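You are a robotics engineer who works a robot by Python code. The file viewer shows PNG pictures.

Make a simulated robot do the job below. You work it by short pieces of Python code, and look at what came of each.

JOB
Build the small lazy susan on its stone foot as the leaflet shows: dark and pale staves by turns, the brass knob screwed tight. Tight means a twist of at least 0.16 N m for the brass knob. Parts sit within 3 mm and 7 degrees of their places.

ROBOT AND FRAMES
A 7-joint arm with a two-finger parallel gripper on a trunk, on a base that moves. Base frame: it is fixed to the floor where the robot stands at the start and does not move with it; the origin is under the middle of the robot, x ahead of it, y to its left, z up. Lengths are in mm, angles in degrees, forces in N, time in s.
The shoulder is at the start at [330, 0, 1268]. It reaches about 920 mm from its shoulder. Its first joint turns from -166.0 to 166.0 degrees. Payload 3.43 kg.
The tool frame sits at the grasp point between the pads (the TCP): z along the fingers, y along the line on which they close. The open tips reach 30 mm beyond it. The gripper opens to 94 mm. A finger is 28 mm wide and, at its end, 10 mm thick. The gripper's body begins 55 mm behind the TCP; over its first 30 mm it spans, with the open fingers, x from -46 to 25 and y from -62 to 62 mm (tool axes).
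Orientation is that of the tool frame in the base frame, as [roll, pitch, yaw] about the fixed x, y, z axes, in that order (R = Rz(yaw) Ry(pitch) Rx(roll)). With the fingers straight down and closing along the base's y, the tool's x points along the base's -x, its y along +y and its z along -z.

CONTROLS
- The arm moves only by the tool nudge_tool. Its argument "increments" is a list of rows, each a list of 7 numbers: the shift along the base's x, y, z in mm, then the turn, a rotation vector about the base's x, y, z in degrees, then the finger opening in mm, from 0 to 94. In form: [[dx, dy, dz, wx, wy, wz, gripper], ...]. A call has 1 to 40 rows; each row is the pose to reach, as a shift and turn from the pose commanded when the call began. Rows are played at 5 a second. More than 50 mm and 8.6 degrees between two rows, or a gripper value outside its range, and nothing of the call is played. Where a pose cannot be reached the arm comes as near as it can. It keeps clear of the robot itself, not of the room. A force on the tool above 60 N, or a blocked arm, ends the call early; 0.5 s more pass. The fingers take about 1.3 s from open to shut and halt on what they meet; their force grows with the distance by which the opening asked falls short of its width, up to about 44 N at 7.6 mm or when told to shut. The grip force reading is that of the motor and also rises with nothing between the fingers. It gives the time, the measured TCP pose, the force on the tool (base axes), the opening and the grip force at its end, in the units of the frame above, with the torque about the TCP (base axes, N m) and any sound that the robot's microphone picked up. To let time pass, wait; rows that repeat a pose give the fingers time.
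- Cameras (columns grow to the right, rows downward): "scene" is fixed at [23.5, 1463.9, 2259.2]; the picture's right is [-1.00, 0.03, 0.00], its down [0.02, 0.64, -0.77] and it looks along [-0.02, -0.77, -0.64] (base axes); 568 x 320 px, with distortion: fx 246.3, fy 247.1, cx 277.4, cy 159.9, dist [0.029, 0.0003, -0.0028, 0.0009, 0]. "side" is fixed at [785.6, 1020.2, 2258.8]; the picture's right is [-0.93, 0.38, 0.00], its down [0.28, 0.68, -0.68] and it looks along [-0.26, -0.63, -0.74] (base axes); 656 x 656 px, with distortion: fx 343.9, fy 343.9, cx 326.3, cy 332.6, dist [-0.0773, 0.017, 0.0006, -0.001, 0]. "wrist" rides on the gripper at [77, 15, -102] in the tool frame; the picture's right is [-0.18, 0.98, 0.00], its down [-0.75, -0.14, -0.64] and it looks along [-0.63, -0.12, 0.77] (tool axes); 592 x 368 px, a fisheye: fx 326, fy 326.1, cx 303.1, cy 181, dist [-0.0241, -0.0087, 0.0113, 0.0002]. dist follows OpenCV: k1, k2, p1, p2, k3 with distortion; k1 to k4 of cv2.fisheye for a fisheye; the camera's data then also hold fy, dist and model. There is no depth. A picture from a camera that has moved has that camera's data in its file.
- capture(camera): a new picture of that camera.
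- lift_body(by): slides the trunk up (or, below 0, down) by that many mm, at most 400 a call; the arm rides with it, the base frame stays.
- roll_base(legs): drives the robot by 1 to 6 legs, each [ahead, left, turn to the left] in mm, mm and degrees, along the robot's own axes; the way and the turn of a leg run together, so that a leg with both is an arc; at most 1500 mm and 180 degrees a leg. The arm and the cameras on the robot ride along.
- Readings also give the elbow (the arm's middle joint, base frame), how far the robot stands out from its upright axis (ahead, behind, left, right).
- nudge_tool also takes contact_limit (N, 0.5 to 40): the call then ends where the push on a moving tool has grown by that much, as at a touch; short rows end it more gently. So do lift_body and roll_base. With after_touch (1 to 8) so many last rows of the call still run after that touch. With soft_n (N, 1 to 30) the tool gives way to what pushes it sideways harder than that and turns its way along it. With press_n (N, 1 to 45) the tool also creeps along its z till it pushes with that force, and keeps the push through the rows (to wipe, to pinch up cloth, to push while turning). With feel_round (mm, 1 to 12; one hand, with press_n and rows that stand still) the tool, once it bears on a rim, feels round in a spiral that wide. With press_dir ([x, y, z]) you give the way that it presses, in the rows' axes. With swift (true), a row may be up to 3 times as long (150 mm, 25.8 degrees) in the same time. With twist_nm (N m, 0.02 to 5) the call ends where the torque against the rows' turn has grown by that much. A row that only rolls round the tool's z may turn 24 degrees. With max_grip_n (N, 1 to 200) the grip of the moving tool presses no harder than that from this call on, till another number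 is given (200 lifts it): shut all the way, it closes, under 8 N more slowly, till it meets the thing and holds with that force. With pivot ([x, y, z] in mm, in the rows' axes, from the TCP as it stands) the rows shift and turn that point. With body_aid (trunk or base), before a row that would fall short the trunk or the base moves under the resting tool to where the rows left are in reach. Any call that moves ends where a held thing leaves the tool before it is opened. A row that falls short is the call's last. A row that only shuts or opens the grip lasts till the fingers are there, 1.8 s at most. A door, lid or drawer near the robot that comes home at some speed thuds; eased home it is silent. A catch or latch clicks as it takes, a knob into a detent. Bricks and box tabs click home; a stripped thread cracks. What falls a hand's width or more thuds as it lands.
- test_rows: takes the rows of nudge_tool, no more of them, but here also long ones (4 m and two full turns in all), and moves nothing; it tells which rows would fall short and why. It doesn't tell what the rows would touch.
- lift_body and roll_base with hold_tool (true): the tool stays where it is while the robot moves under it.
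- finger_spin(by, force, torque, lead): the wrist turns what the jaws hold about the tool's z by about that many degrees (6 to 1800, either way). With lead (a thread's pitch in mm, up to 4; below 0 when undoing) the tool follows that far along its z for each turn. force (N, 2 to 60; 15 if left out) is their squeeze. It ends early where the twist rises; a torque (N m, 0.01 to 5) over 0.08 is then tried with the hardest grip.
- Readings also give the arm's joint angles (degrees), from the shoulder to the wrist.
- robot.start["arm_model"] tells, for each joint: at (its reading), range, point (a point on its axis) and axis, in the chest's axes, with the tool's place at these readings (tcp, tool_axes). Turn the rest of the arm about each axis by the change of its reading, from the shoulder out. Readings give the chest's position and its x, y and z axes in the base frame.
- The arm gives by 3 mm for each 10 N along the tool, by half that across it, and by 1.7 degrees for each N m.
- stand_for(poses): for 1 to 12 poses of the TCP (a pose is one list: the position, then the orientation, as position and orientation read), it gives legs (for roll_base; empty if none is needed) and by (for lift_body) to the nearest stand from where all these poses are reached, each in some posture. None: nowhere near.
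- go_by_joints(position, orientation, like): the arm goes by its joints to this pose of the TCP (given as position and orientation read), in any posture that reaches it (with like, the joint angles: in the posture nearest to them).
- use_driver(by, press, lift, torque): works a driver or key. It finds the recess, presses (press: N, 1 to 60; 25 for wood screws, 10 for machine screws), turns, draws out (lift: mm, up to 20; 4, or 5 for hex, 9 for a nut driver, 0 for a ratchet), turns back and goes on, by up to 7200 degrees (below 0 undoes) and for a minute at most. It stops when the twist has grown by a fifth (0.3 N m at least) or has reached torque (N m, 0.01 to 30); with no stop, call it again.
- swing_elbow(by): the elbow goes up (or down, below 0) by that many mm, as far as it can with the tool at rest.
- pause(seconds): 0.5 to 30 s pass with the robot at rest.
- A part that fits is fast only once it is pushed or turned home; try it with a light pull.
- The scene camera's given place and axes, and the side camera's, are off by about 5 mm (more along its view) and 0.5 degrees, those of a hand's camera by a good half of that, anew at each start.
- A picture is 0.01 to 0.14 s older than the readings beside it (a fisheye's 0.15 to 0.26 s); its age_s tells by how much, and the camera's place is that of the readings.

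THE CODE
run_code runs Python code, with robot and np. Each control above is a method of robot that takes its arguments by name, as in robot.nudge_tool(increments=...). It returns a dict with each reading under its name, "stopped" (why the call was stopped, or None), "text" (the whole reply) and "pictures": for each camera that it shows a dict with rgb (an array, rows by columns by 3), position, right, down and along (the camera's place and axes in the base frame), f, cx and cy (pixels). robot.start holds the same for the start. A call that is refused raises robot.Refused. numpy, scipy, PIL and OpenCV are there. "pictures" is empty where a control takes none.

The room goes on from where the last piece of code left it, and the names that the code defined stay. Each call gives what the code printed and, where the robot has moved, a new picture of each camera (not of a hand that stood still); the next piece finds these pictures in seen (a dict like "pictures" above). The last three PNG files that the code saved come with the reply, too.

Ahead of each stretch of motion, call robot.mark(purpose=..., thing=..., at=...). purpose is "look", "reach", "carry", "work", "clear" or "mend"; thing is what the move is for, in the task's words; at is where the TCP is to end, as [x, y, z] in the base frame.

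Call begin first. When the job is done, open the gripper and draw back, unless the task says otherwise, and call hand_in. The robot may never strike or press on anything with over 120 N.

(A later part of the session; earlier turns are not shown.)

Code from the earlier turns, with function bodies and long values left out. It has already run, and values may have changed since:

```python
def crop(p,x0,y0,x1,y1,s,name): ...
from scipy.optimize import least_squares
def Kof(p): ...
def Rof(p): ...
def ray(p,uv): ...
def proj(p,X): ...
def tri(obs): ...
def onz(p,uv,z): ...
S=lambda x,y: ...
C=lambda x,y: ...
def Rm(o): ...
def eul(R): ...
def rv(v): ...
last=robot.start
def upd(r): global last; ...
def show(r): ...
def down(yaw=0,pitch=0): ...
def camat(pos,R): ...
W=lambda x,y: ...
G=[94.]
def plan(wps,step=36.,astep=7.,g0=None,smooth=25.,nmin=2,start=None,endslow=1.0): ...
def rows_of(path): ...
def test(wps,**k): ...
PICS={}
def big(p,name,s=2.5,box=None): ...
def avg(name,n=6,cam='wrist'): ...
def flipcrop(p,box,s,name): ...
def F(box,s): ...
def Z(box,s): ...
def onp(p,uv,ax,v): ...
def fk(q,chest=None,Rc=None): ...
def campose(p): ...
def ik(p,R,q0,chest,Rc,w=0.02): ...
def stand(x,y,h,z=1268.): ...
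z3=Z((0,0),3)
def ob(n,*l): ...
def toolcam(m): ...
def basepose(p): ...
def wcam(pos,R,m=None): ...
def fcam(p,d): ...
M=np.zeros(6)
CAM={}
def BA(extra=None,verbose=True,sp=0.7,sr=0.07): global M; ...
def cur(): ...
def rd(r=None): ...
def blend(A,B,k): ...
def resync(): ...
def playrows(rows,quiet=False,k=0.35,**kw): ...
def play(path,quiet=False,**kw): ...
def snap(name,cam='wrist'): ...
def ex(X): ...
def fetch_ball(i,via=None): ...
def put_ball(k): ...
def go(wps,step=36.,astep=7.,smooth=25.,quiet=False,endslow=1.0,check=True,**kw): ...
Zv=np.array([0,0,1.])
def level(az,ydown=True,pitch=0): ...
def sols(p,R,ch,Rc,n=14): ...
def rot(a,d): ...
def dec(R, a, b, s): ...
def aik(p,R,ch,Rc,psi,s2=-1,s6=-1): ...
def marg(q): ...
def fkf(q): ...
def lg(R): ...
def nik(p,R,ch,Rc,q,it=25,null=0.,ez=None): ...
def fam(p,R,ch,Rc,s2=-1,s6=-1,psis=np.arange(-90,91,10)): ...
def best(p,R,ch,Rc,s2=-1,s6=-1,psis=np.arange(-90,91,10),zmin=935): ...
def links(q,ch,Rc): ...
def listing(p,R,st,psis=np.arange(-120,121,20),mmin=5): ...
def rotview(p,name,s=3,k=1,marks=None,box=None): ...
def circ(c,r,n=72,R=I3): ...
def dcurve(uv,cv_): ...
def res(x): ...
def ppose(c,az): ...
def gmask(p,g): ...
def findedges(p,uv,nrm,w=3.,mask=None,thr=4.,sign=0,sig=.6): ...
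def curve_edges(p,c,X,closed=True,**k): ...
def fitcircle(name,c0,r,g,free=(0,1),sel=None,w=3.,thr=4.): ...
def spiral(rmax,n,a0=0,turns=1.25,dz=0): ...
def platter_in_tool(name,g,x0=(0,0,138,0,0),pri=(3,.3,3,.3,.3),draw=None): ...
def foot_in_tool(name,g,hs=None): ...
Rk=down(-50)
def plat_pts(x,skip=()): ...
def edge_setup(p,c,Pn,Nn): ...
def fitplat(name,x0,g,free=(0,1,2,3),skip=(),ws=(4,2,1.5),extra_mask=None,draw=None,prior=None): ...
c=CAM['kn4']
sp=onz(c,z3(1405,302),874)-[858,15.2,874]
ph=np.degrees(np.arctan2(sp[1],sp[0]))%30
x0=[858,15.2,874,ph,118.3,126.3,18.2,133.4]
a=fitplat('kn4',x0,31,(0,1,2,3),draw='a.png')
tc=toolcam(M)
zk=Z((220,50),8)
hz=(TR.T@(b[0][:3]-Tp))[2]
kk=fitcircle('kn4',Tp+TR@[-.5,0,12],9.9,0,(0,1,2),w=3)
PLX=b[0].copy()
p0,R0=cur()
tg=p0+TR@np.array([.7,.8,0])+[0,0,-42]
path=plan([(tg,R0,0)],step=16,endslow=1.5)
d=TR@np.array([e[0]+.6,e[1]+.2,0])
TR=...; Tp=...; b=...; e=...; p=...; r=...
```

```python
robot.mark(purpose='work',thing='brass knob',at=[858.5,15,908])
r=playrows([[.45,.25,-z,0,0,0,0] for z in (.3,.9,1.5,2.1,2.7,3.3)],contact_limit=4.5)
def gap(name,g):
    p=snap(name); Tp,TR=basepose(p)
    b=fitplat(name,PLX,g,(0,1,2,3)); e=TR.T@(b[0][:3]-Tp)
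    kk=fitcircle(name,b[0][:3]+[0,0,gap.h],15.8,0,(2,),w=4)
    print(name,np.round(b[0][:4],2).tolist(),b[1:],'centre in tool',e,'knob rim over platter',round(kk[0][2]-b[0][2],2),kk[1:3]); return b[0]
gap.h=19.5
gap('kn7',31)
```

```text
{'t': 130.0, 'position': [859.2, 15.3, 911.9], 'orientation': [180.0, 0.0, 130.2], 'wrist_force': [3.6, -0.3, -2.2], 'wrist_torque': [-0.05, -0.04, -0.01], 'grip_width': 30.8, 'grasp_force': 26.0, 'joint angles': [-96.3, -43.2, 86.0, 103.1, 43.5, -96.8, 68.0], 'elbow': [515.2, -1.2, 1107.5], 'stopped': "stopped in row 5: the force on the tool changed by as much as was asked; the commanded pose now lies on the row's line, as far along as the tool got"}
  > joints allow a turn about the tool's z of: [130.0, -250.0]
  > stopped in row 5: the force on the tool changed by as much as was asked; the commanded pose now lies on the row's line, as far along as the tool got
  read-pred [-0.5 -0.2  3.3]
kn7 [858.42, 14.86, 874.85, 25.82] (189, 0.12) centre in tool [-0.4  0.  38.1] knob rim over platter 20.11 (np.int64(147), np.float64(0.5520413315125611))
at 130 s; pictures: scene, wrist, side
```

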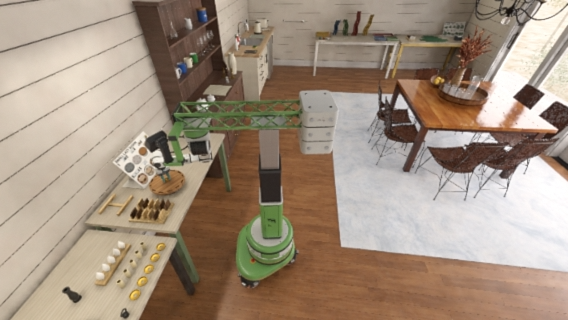

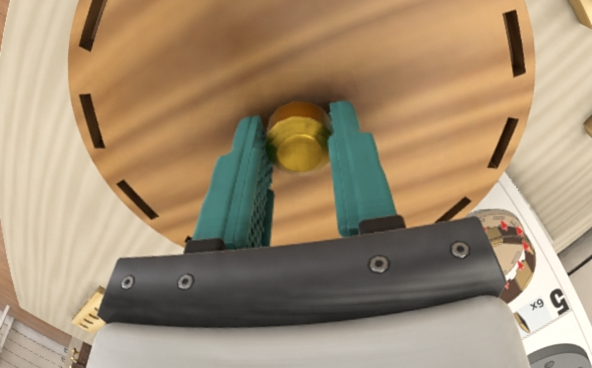

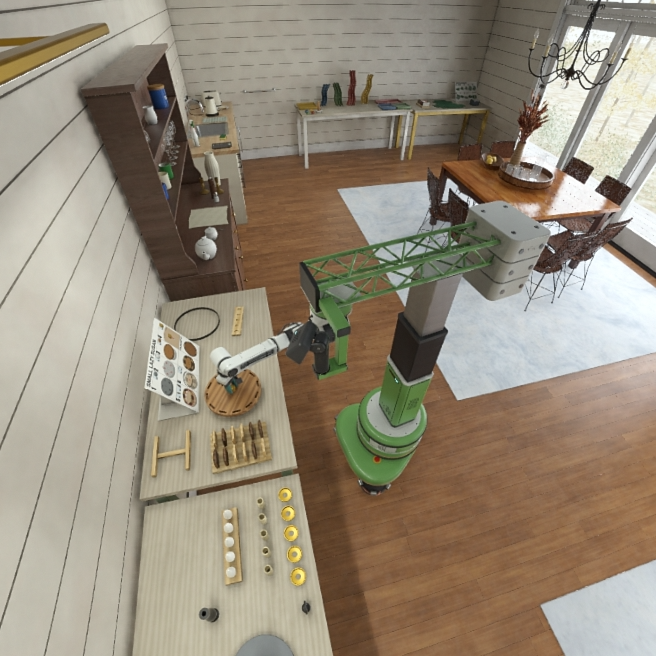

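```python
r=upd(robot.finger_spin(by=360,force=15,torque=0.24,lead=1.25)); resync(); G[0]=r['grip_width']; show(r)
gap.h=18.8; gap('kn8',r['grip_width']); big(PICS['kn8'],'a.png',8,(220,60,380,200))
```

```text
{'t': 158.6, 'position': [859.0, 15.5, 911.5], 'orientation': [180.0, -0.3, 129.7], 'wrist_force': [0.0, 0.0, 1.0], 'wrist_torque': [0.03, 0.05, 0.01], 'grip_width': 48.3, 'grasp_force': 0.0, 'joint angles': [-96.3, -43.4, 85.9, 103.0, 43.8, -96.7, 68.6], 'elbow': [516.1, -3.6, 1107.9], 'stopped': None}
  > mean force: [-0.11, 0.11, -0.4]
  > fingers rolled: 360.0
  > strokes: 4
kn8 [859.05, 16.17, 874.01, 25.73] (182, 0.12) centre in tool [-0.2  0.7 38.1] knob rim over platter 18.53 (np.int64(180), np.float64(0.49902234225262443))
at 159 s; pictures: scene, wrist, side, a.png
```

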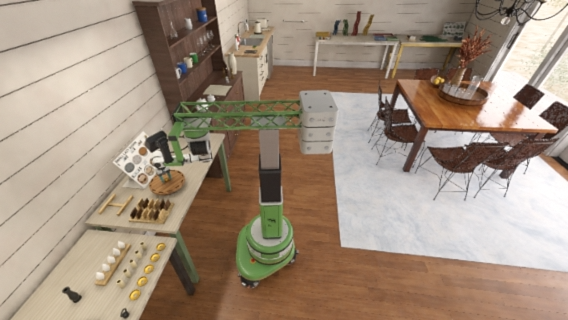

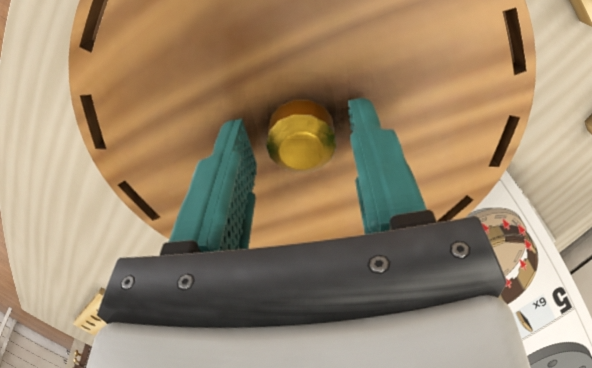

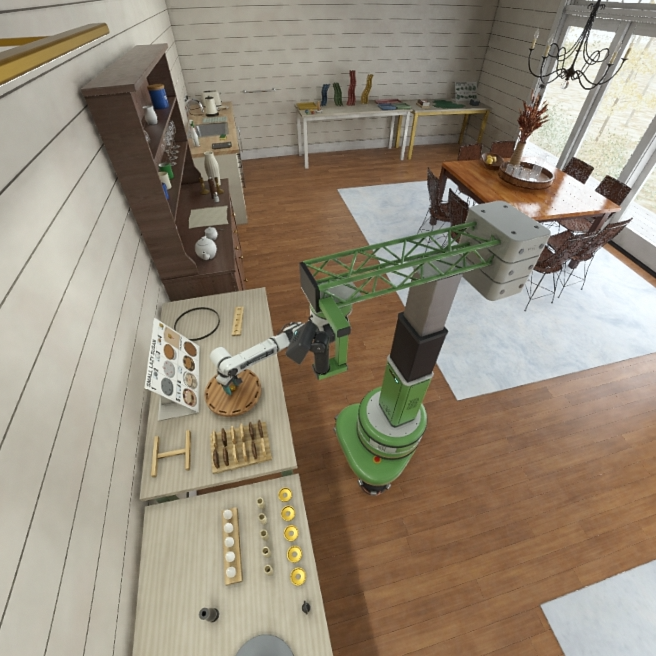

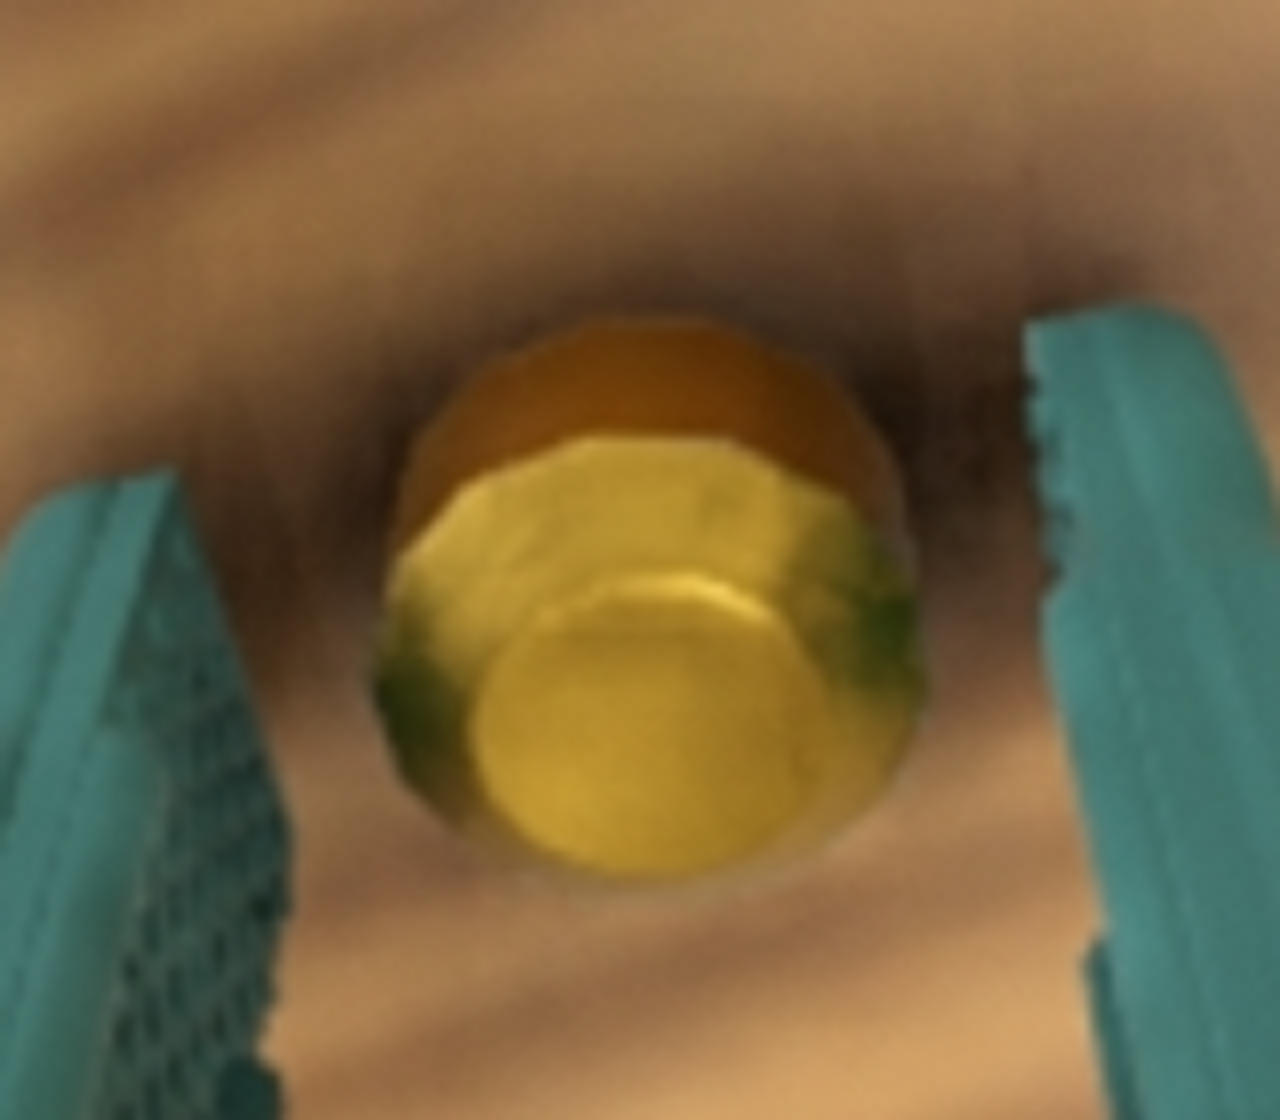

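```python
r=upd(robot.finger_spin(by=1440,force=15,torque=0.24,lead=1.5)); resync(); G[0]=r['grip_width']; show(r)
gap.h=16; gap('kn9',r['grip_width']); big(PICS['kn9'],'a.png',8,(220,60,380,200))
```

```text
{'t': 223.1, 'position': [859.1, 14.5, 909.8], 'orientation': [-179.6, -0.2, 19.2], 'wrist_force': [0.2, 0.4, 0.7], 'wrist_torque': [0.0, 0.0, -0.04], 'grip_width': 48.3, 'grasp_force': 0.1, 'joint angles': [-104.9, -26.6, 109.0, 99.6, 26.7, -106.9, 163.0], 'elbow': [530.7, 81.4, 1052.9], 'stopped': None}
  > mean force: [-0.16, 0.37, -0.29]
  > fingers rolled: 1010.0
  > strokes: 7
kn9 [859.27, 14.83, 874.76, 25.78] (155, 0.12) centre in tool [ 0.3  0.3 35.7] knob rim over platter 17.22 (np.int64(176), np.float64(0.6245751152072974))
at 223 s; pictures: scene, wrist, side, a.png
```

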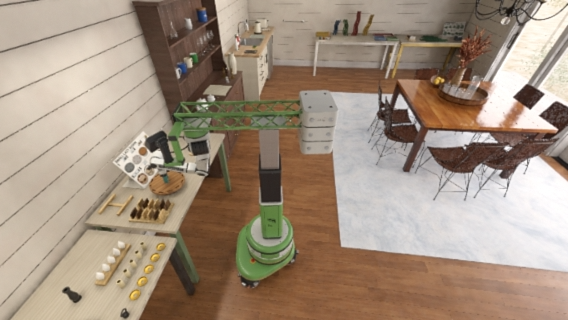

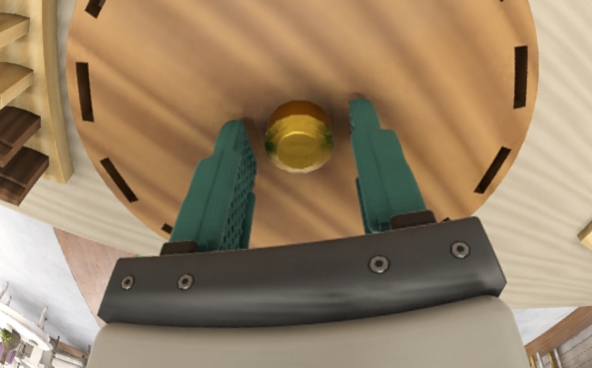

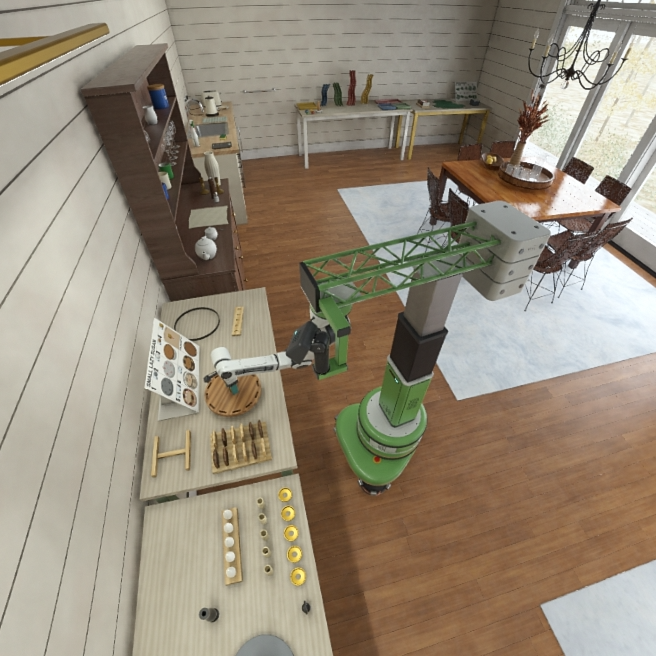

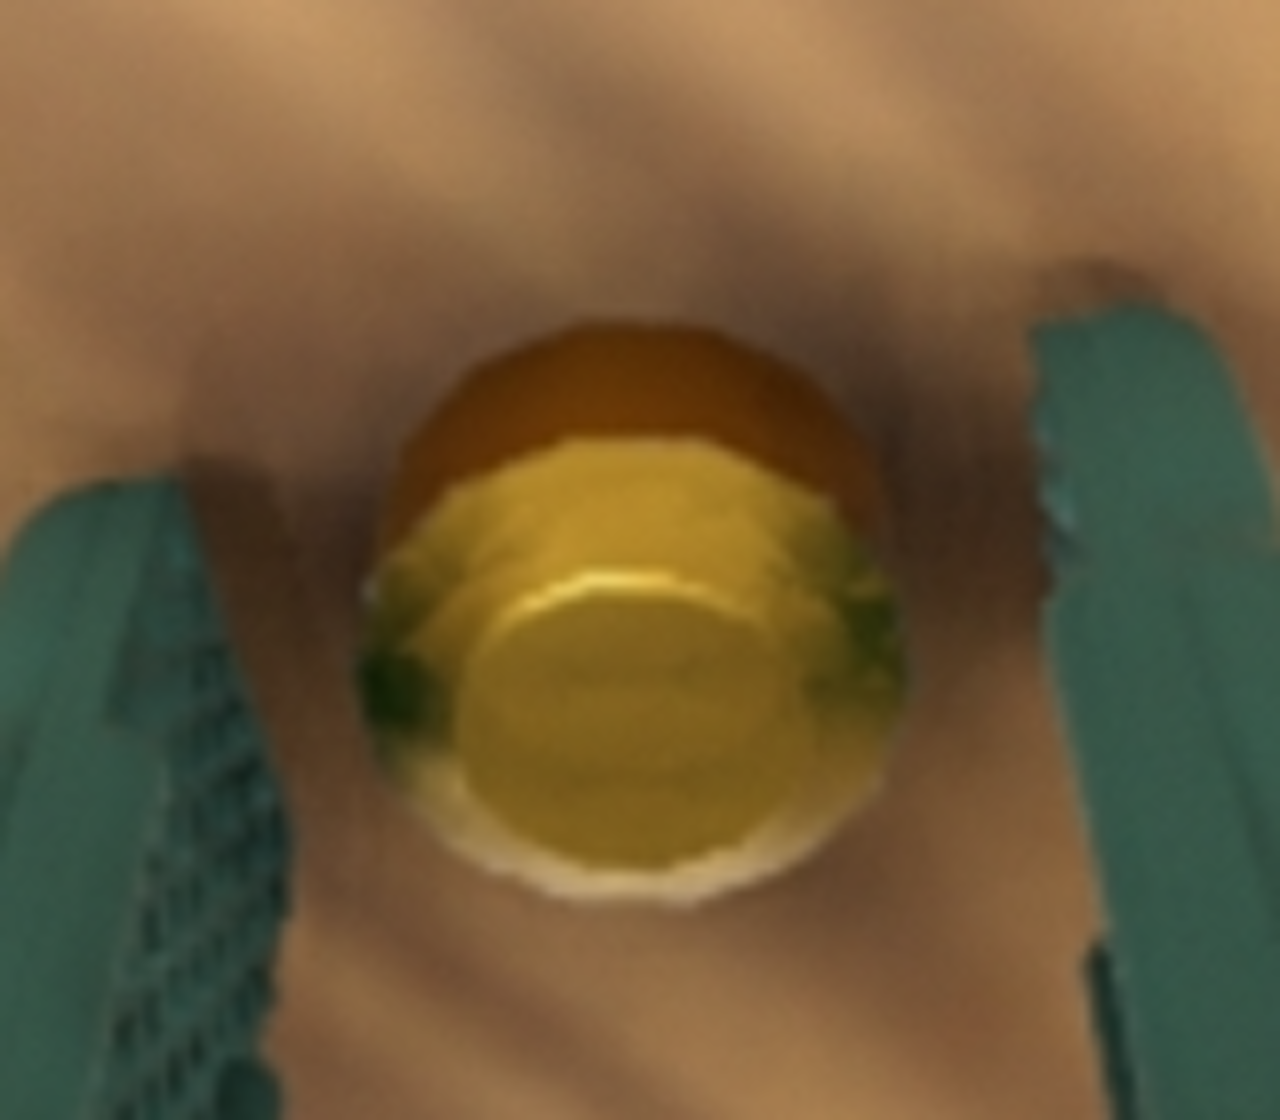

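```python
print(last['text'])
r=upd(robot.finger_spin(by=900,force=15,torque=0.24,lead=1.25)); resync(); G[0]=r['grip_width']; print(r['text'])
gap.h=15.5; gap('kn10',r['grip_width']); big(PICS['kn10'],'a.png',8,(220,60,380,200))
```

```text
t: 223.1
position: [859.1, 14.5, 909.8]
orientation: [-179.6, -0.2, 19.2]
wrist_force: [0.2, 0.4, 0.7]
mean force: [-0.16, 0.37, -0.29]
wrist_torque: [0.0, 0.0, -0.04]
grip_width: 48.3
grasp_force: 0.1
joint angles: [-104.9, -26.6, 109.0, 99.6, 26.7, -106.9, 163.0]
elbow: [530.7, 81.4, 1052.9]
trunk travel left (down, up): [-574.0, 36.0]
robot x, y, heading: [119.6, 244.3, 0.2]
stands out: [839.0, 450.0, 323.0, 320.0]
chest position: [451.3, 245.0, 1379.1]
chest axes: [[1.0, 0.0, -0.0002], [0.0, 1.0, 0.0], [0.0002, 0.0, 1.0]]
fingers rolled: 1010.0
strokes: 7
t: 258.9
position: [859.5, 14.6, 911.5]
orientation: [179.6, 0.0, 168.6]
wrist_force: [-0.3, -0.1, 1.5]
mean force: [0.54, -0.02, 0.2]
wrist_torque: [0.01, -0.01, 0.01]
grip_width: 48.3
grasp_force: 0.1
joint angles: [-96.4, -52.2, 78.0, 103.8, 50.9, -89.0, 35.9]
elbow: [518.8, -34.9, 1146.9]
trunk travel left (down, up): [-574.0, 36.0]
robot x, y, heading: [119.6, 244.3, 0.2]
stands out: [785.0, 450.0, 323.0, 366.0]
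chest position: [451.3, 244.9, 1379.1]
chest axes: [[1.0, 0.0, -0.0002], [0.0, 1.0, 0.0001], [0.0002, -0.0001, 1.0]]
fingers rolled: 210.0
strokes: 4
stopped: the twist at the wrist rose to the torque asked for
kn10 [859.73, 14.25, 875.65, 25.67] (162, 0.12) centre in tool [-0.1 -0.3 36.5] knob rim over platter 14.84 (np.int64(183), np.float64(0.26623794133618))
at 259 s; pictures: scene, wrist, side, a.png
```

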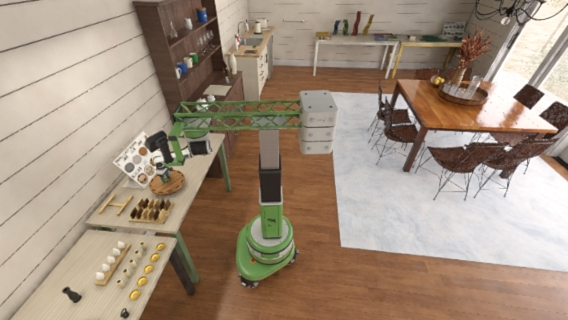

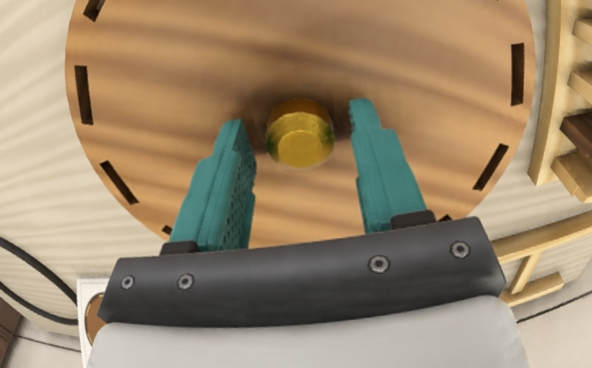

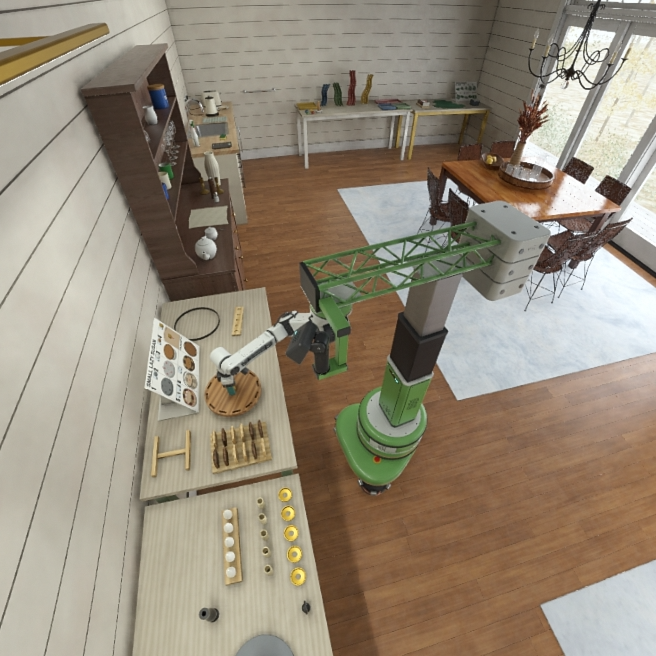

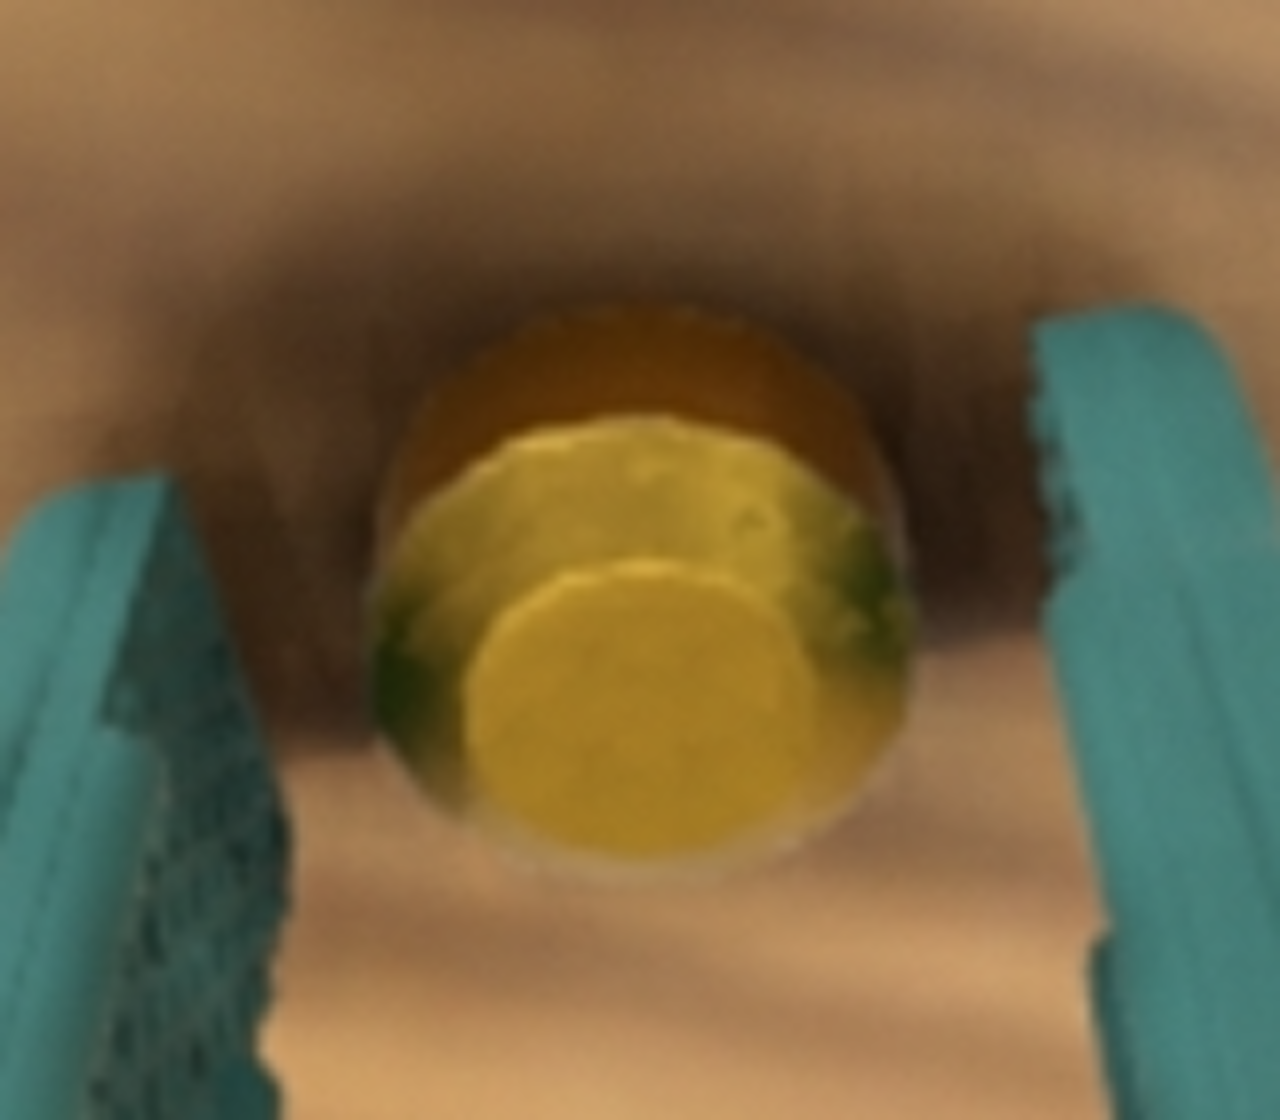

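```python
RA=-7.8; RU=rv([0,0,RA])@np.array([1.,0,0]); RV=rv([0,0,RA])@np.array([0,1.,0]); RC=np.array([892,289.,0])
def rackpos(i,j): return RC+RU*(i-2.5)*42+RV*(j-.5)*84
p0,R0=cur()
robot.mark(purpose='clear',thing='brass knob',at=(p0+[0,0,40]).tolist())
t=rackpos(2,0)+[0,0,985]
robot.mark(purpose='reach',thing='pale stave',at=(rackpos(2,0)+[0,0,892]).tolist())
path=plan([(p0+[0,0,40],R0,46),(p0+[5,50,75],rv([0,0,25])@R0,38),(t,down(90+RA),28)],endslow=1.5)
print(robot.test_rows(increments=rows_of(path))['text'])
r=play(path+[path[-1]])
p=snap('rk1'); big(p,'a.png',3.3,(0,0,592,300))
s3=snap('side3','side'); crop(s3,200,405,285,480,14,'b.png')
```

```text
every row is in reach
{'t': 263.3, 'position': [864.2, 250.2, 984.6], 'orientation': [179.8, 0.1, -98.0], 'wrist_force': [0.2, 0.7, 0.4], 'wrist_torque': [0.01, -0.01, 0.02], 'grip_width': 27.7, 'grasp_force': 0.1, 'joint angles': [-119.5, -56.4, 77.0, 122.6, 55.3, -97.9, -18.5], 'elbow': [631.3, -1.5, 1166.5], 'stopped': None}
  > joints allow a turn about the tool's z of: [200.0, -160.0]
  read-pred [-1.3 -0.  -0.4]
at 263 s; pictures: scene, wrist, side, a.png, b.png
```

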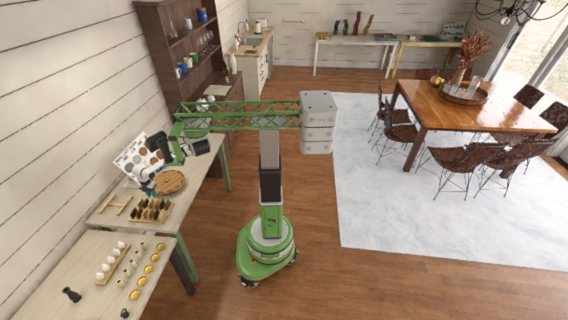

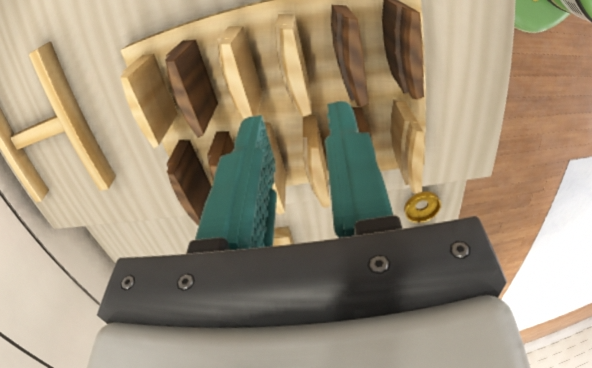

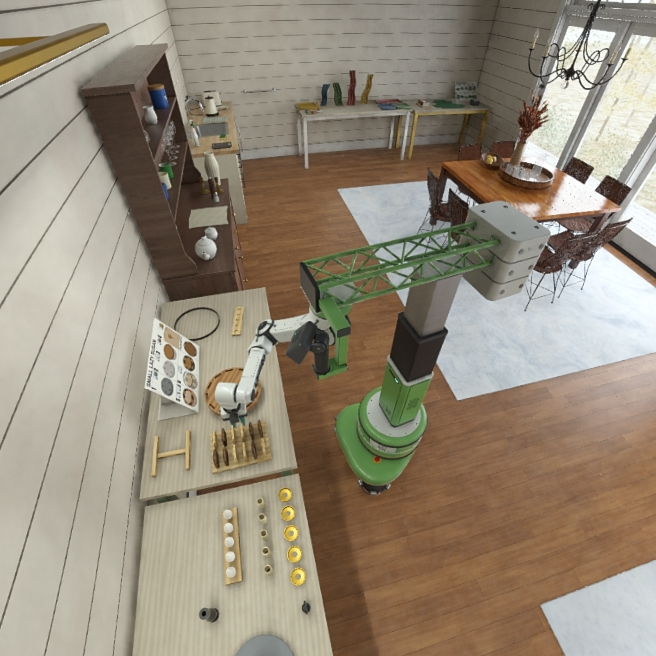

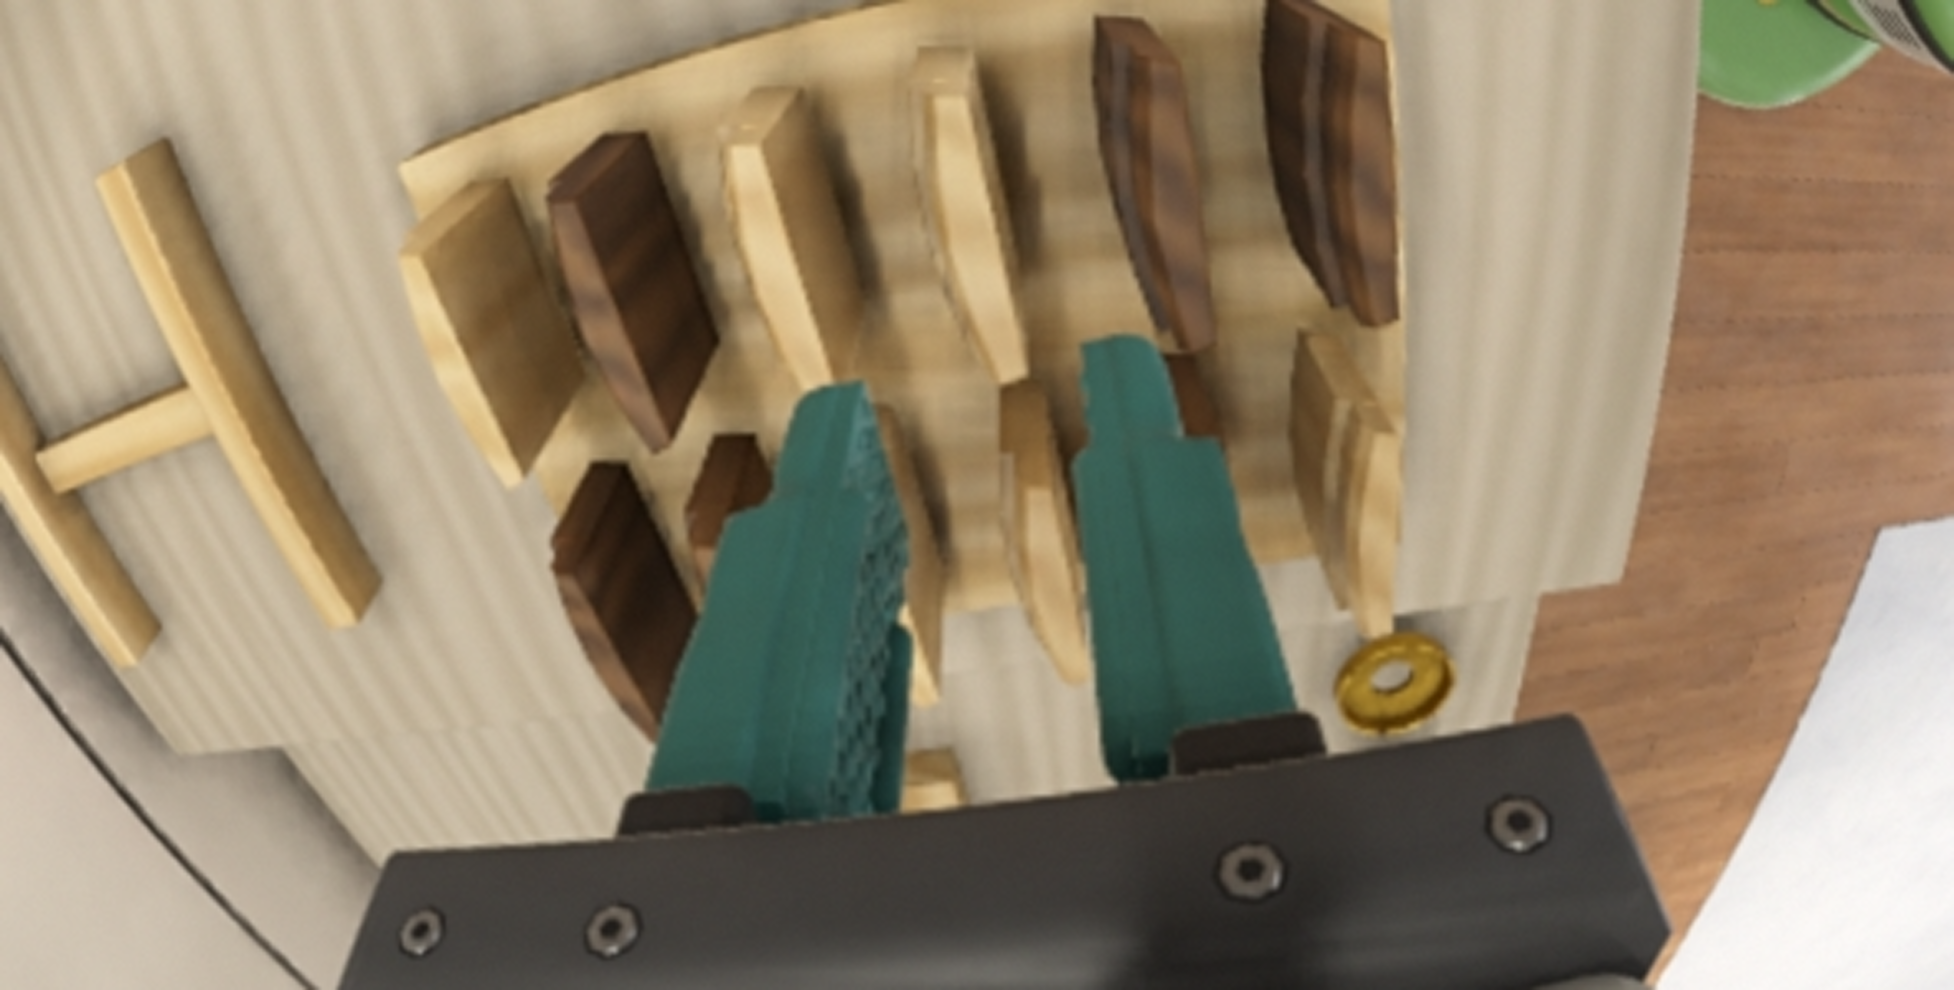

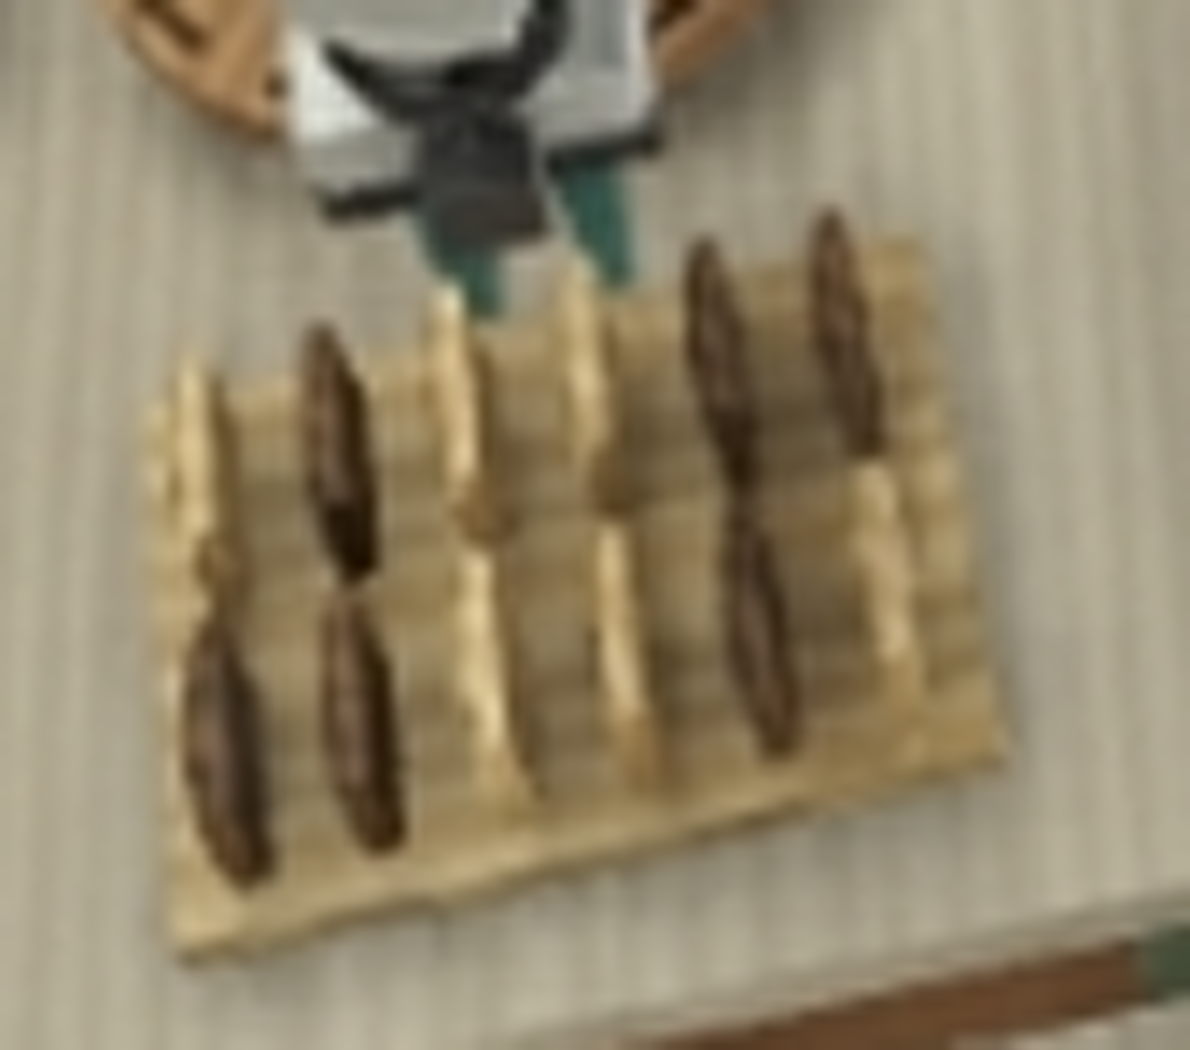

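```python
p=PICS['rk1']
crop(p,255,0,435,125,10,'a.png'); crop(p,110,15,290,160,10,'b.png'); crop(PICS['h3d'],470,0,592,290,5,'c.png')
```

```text
at 263 s; pictures: a.png, b.png, c.png
```

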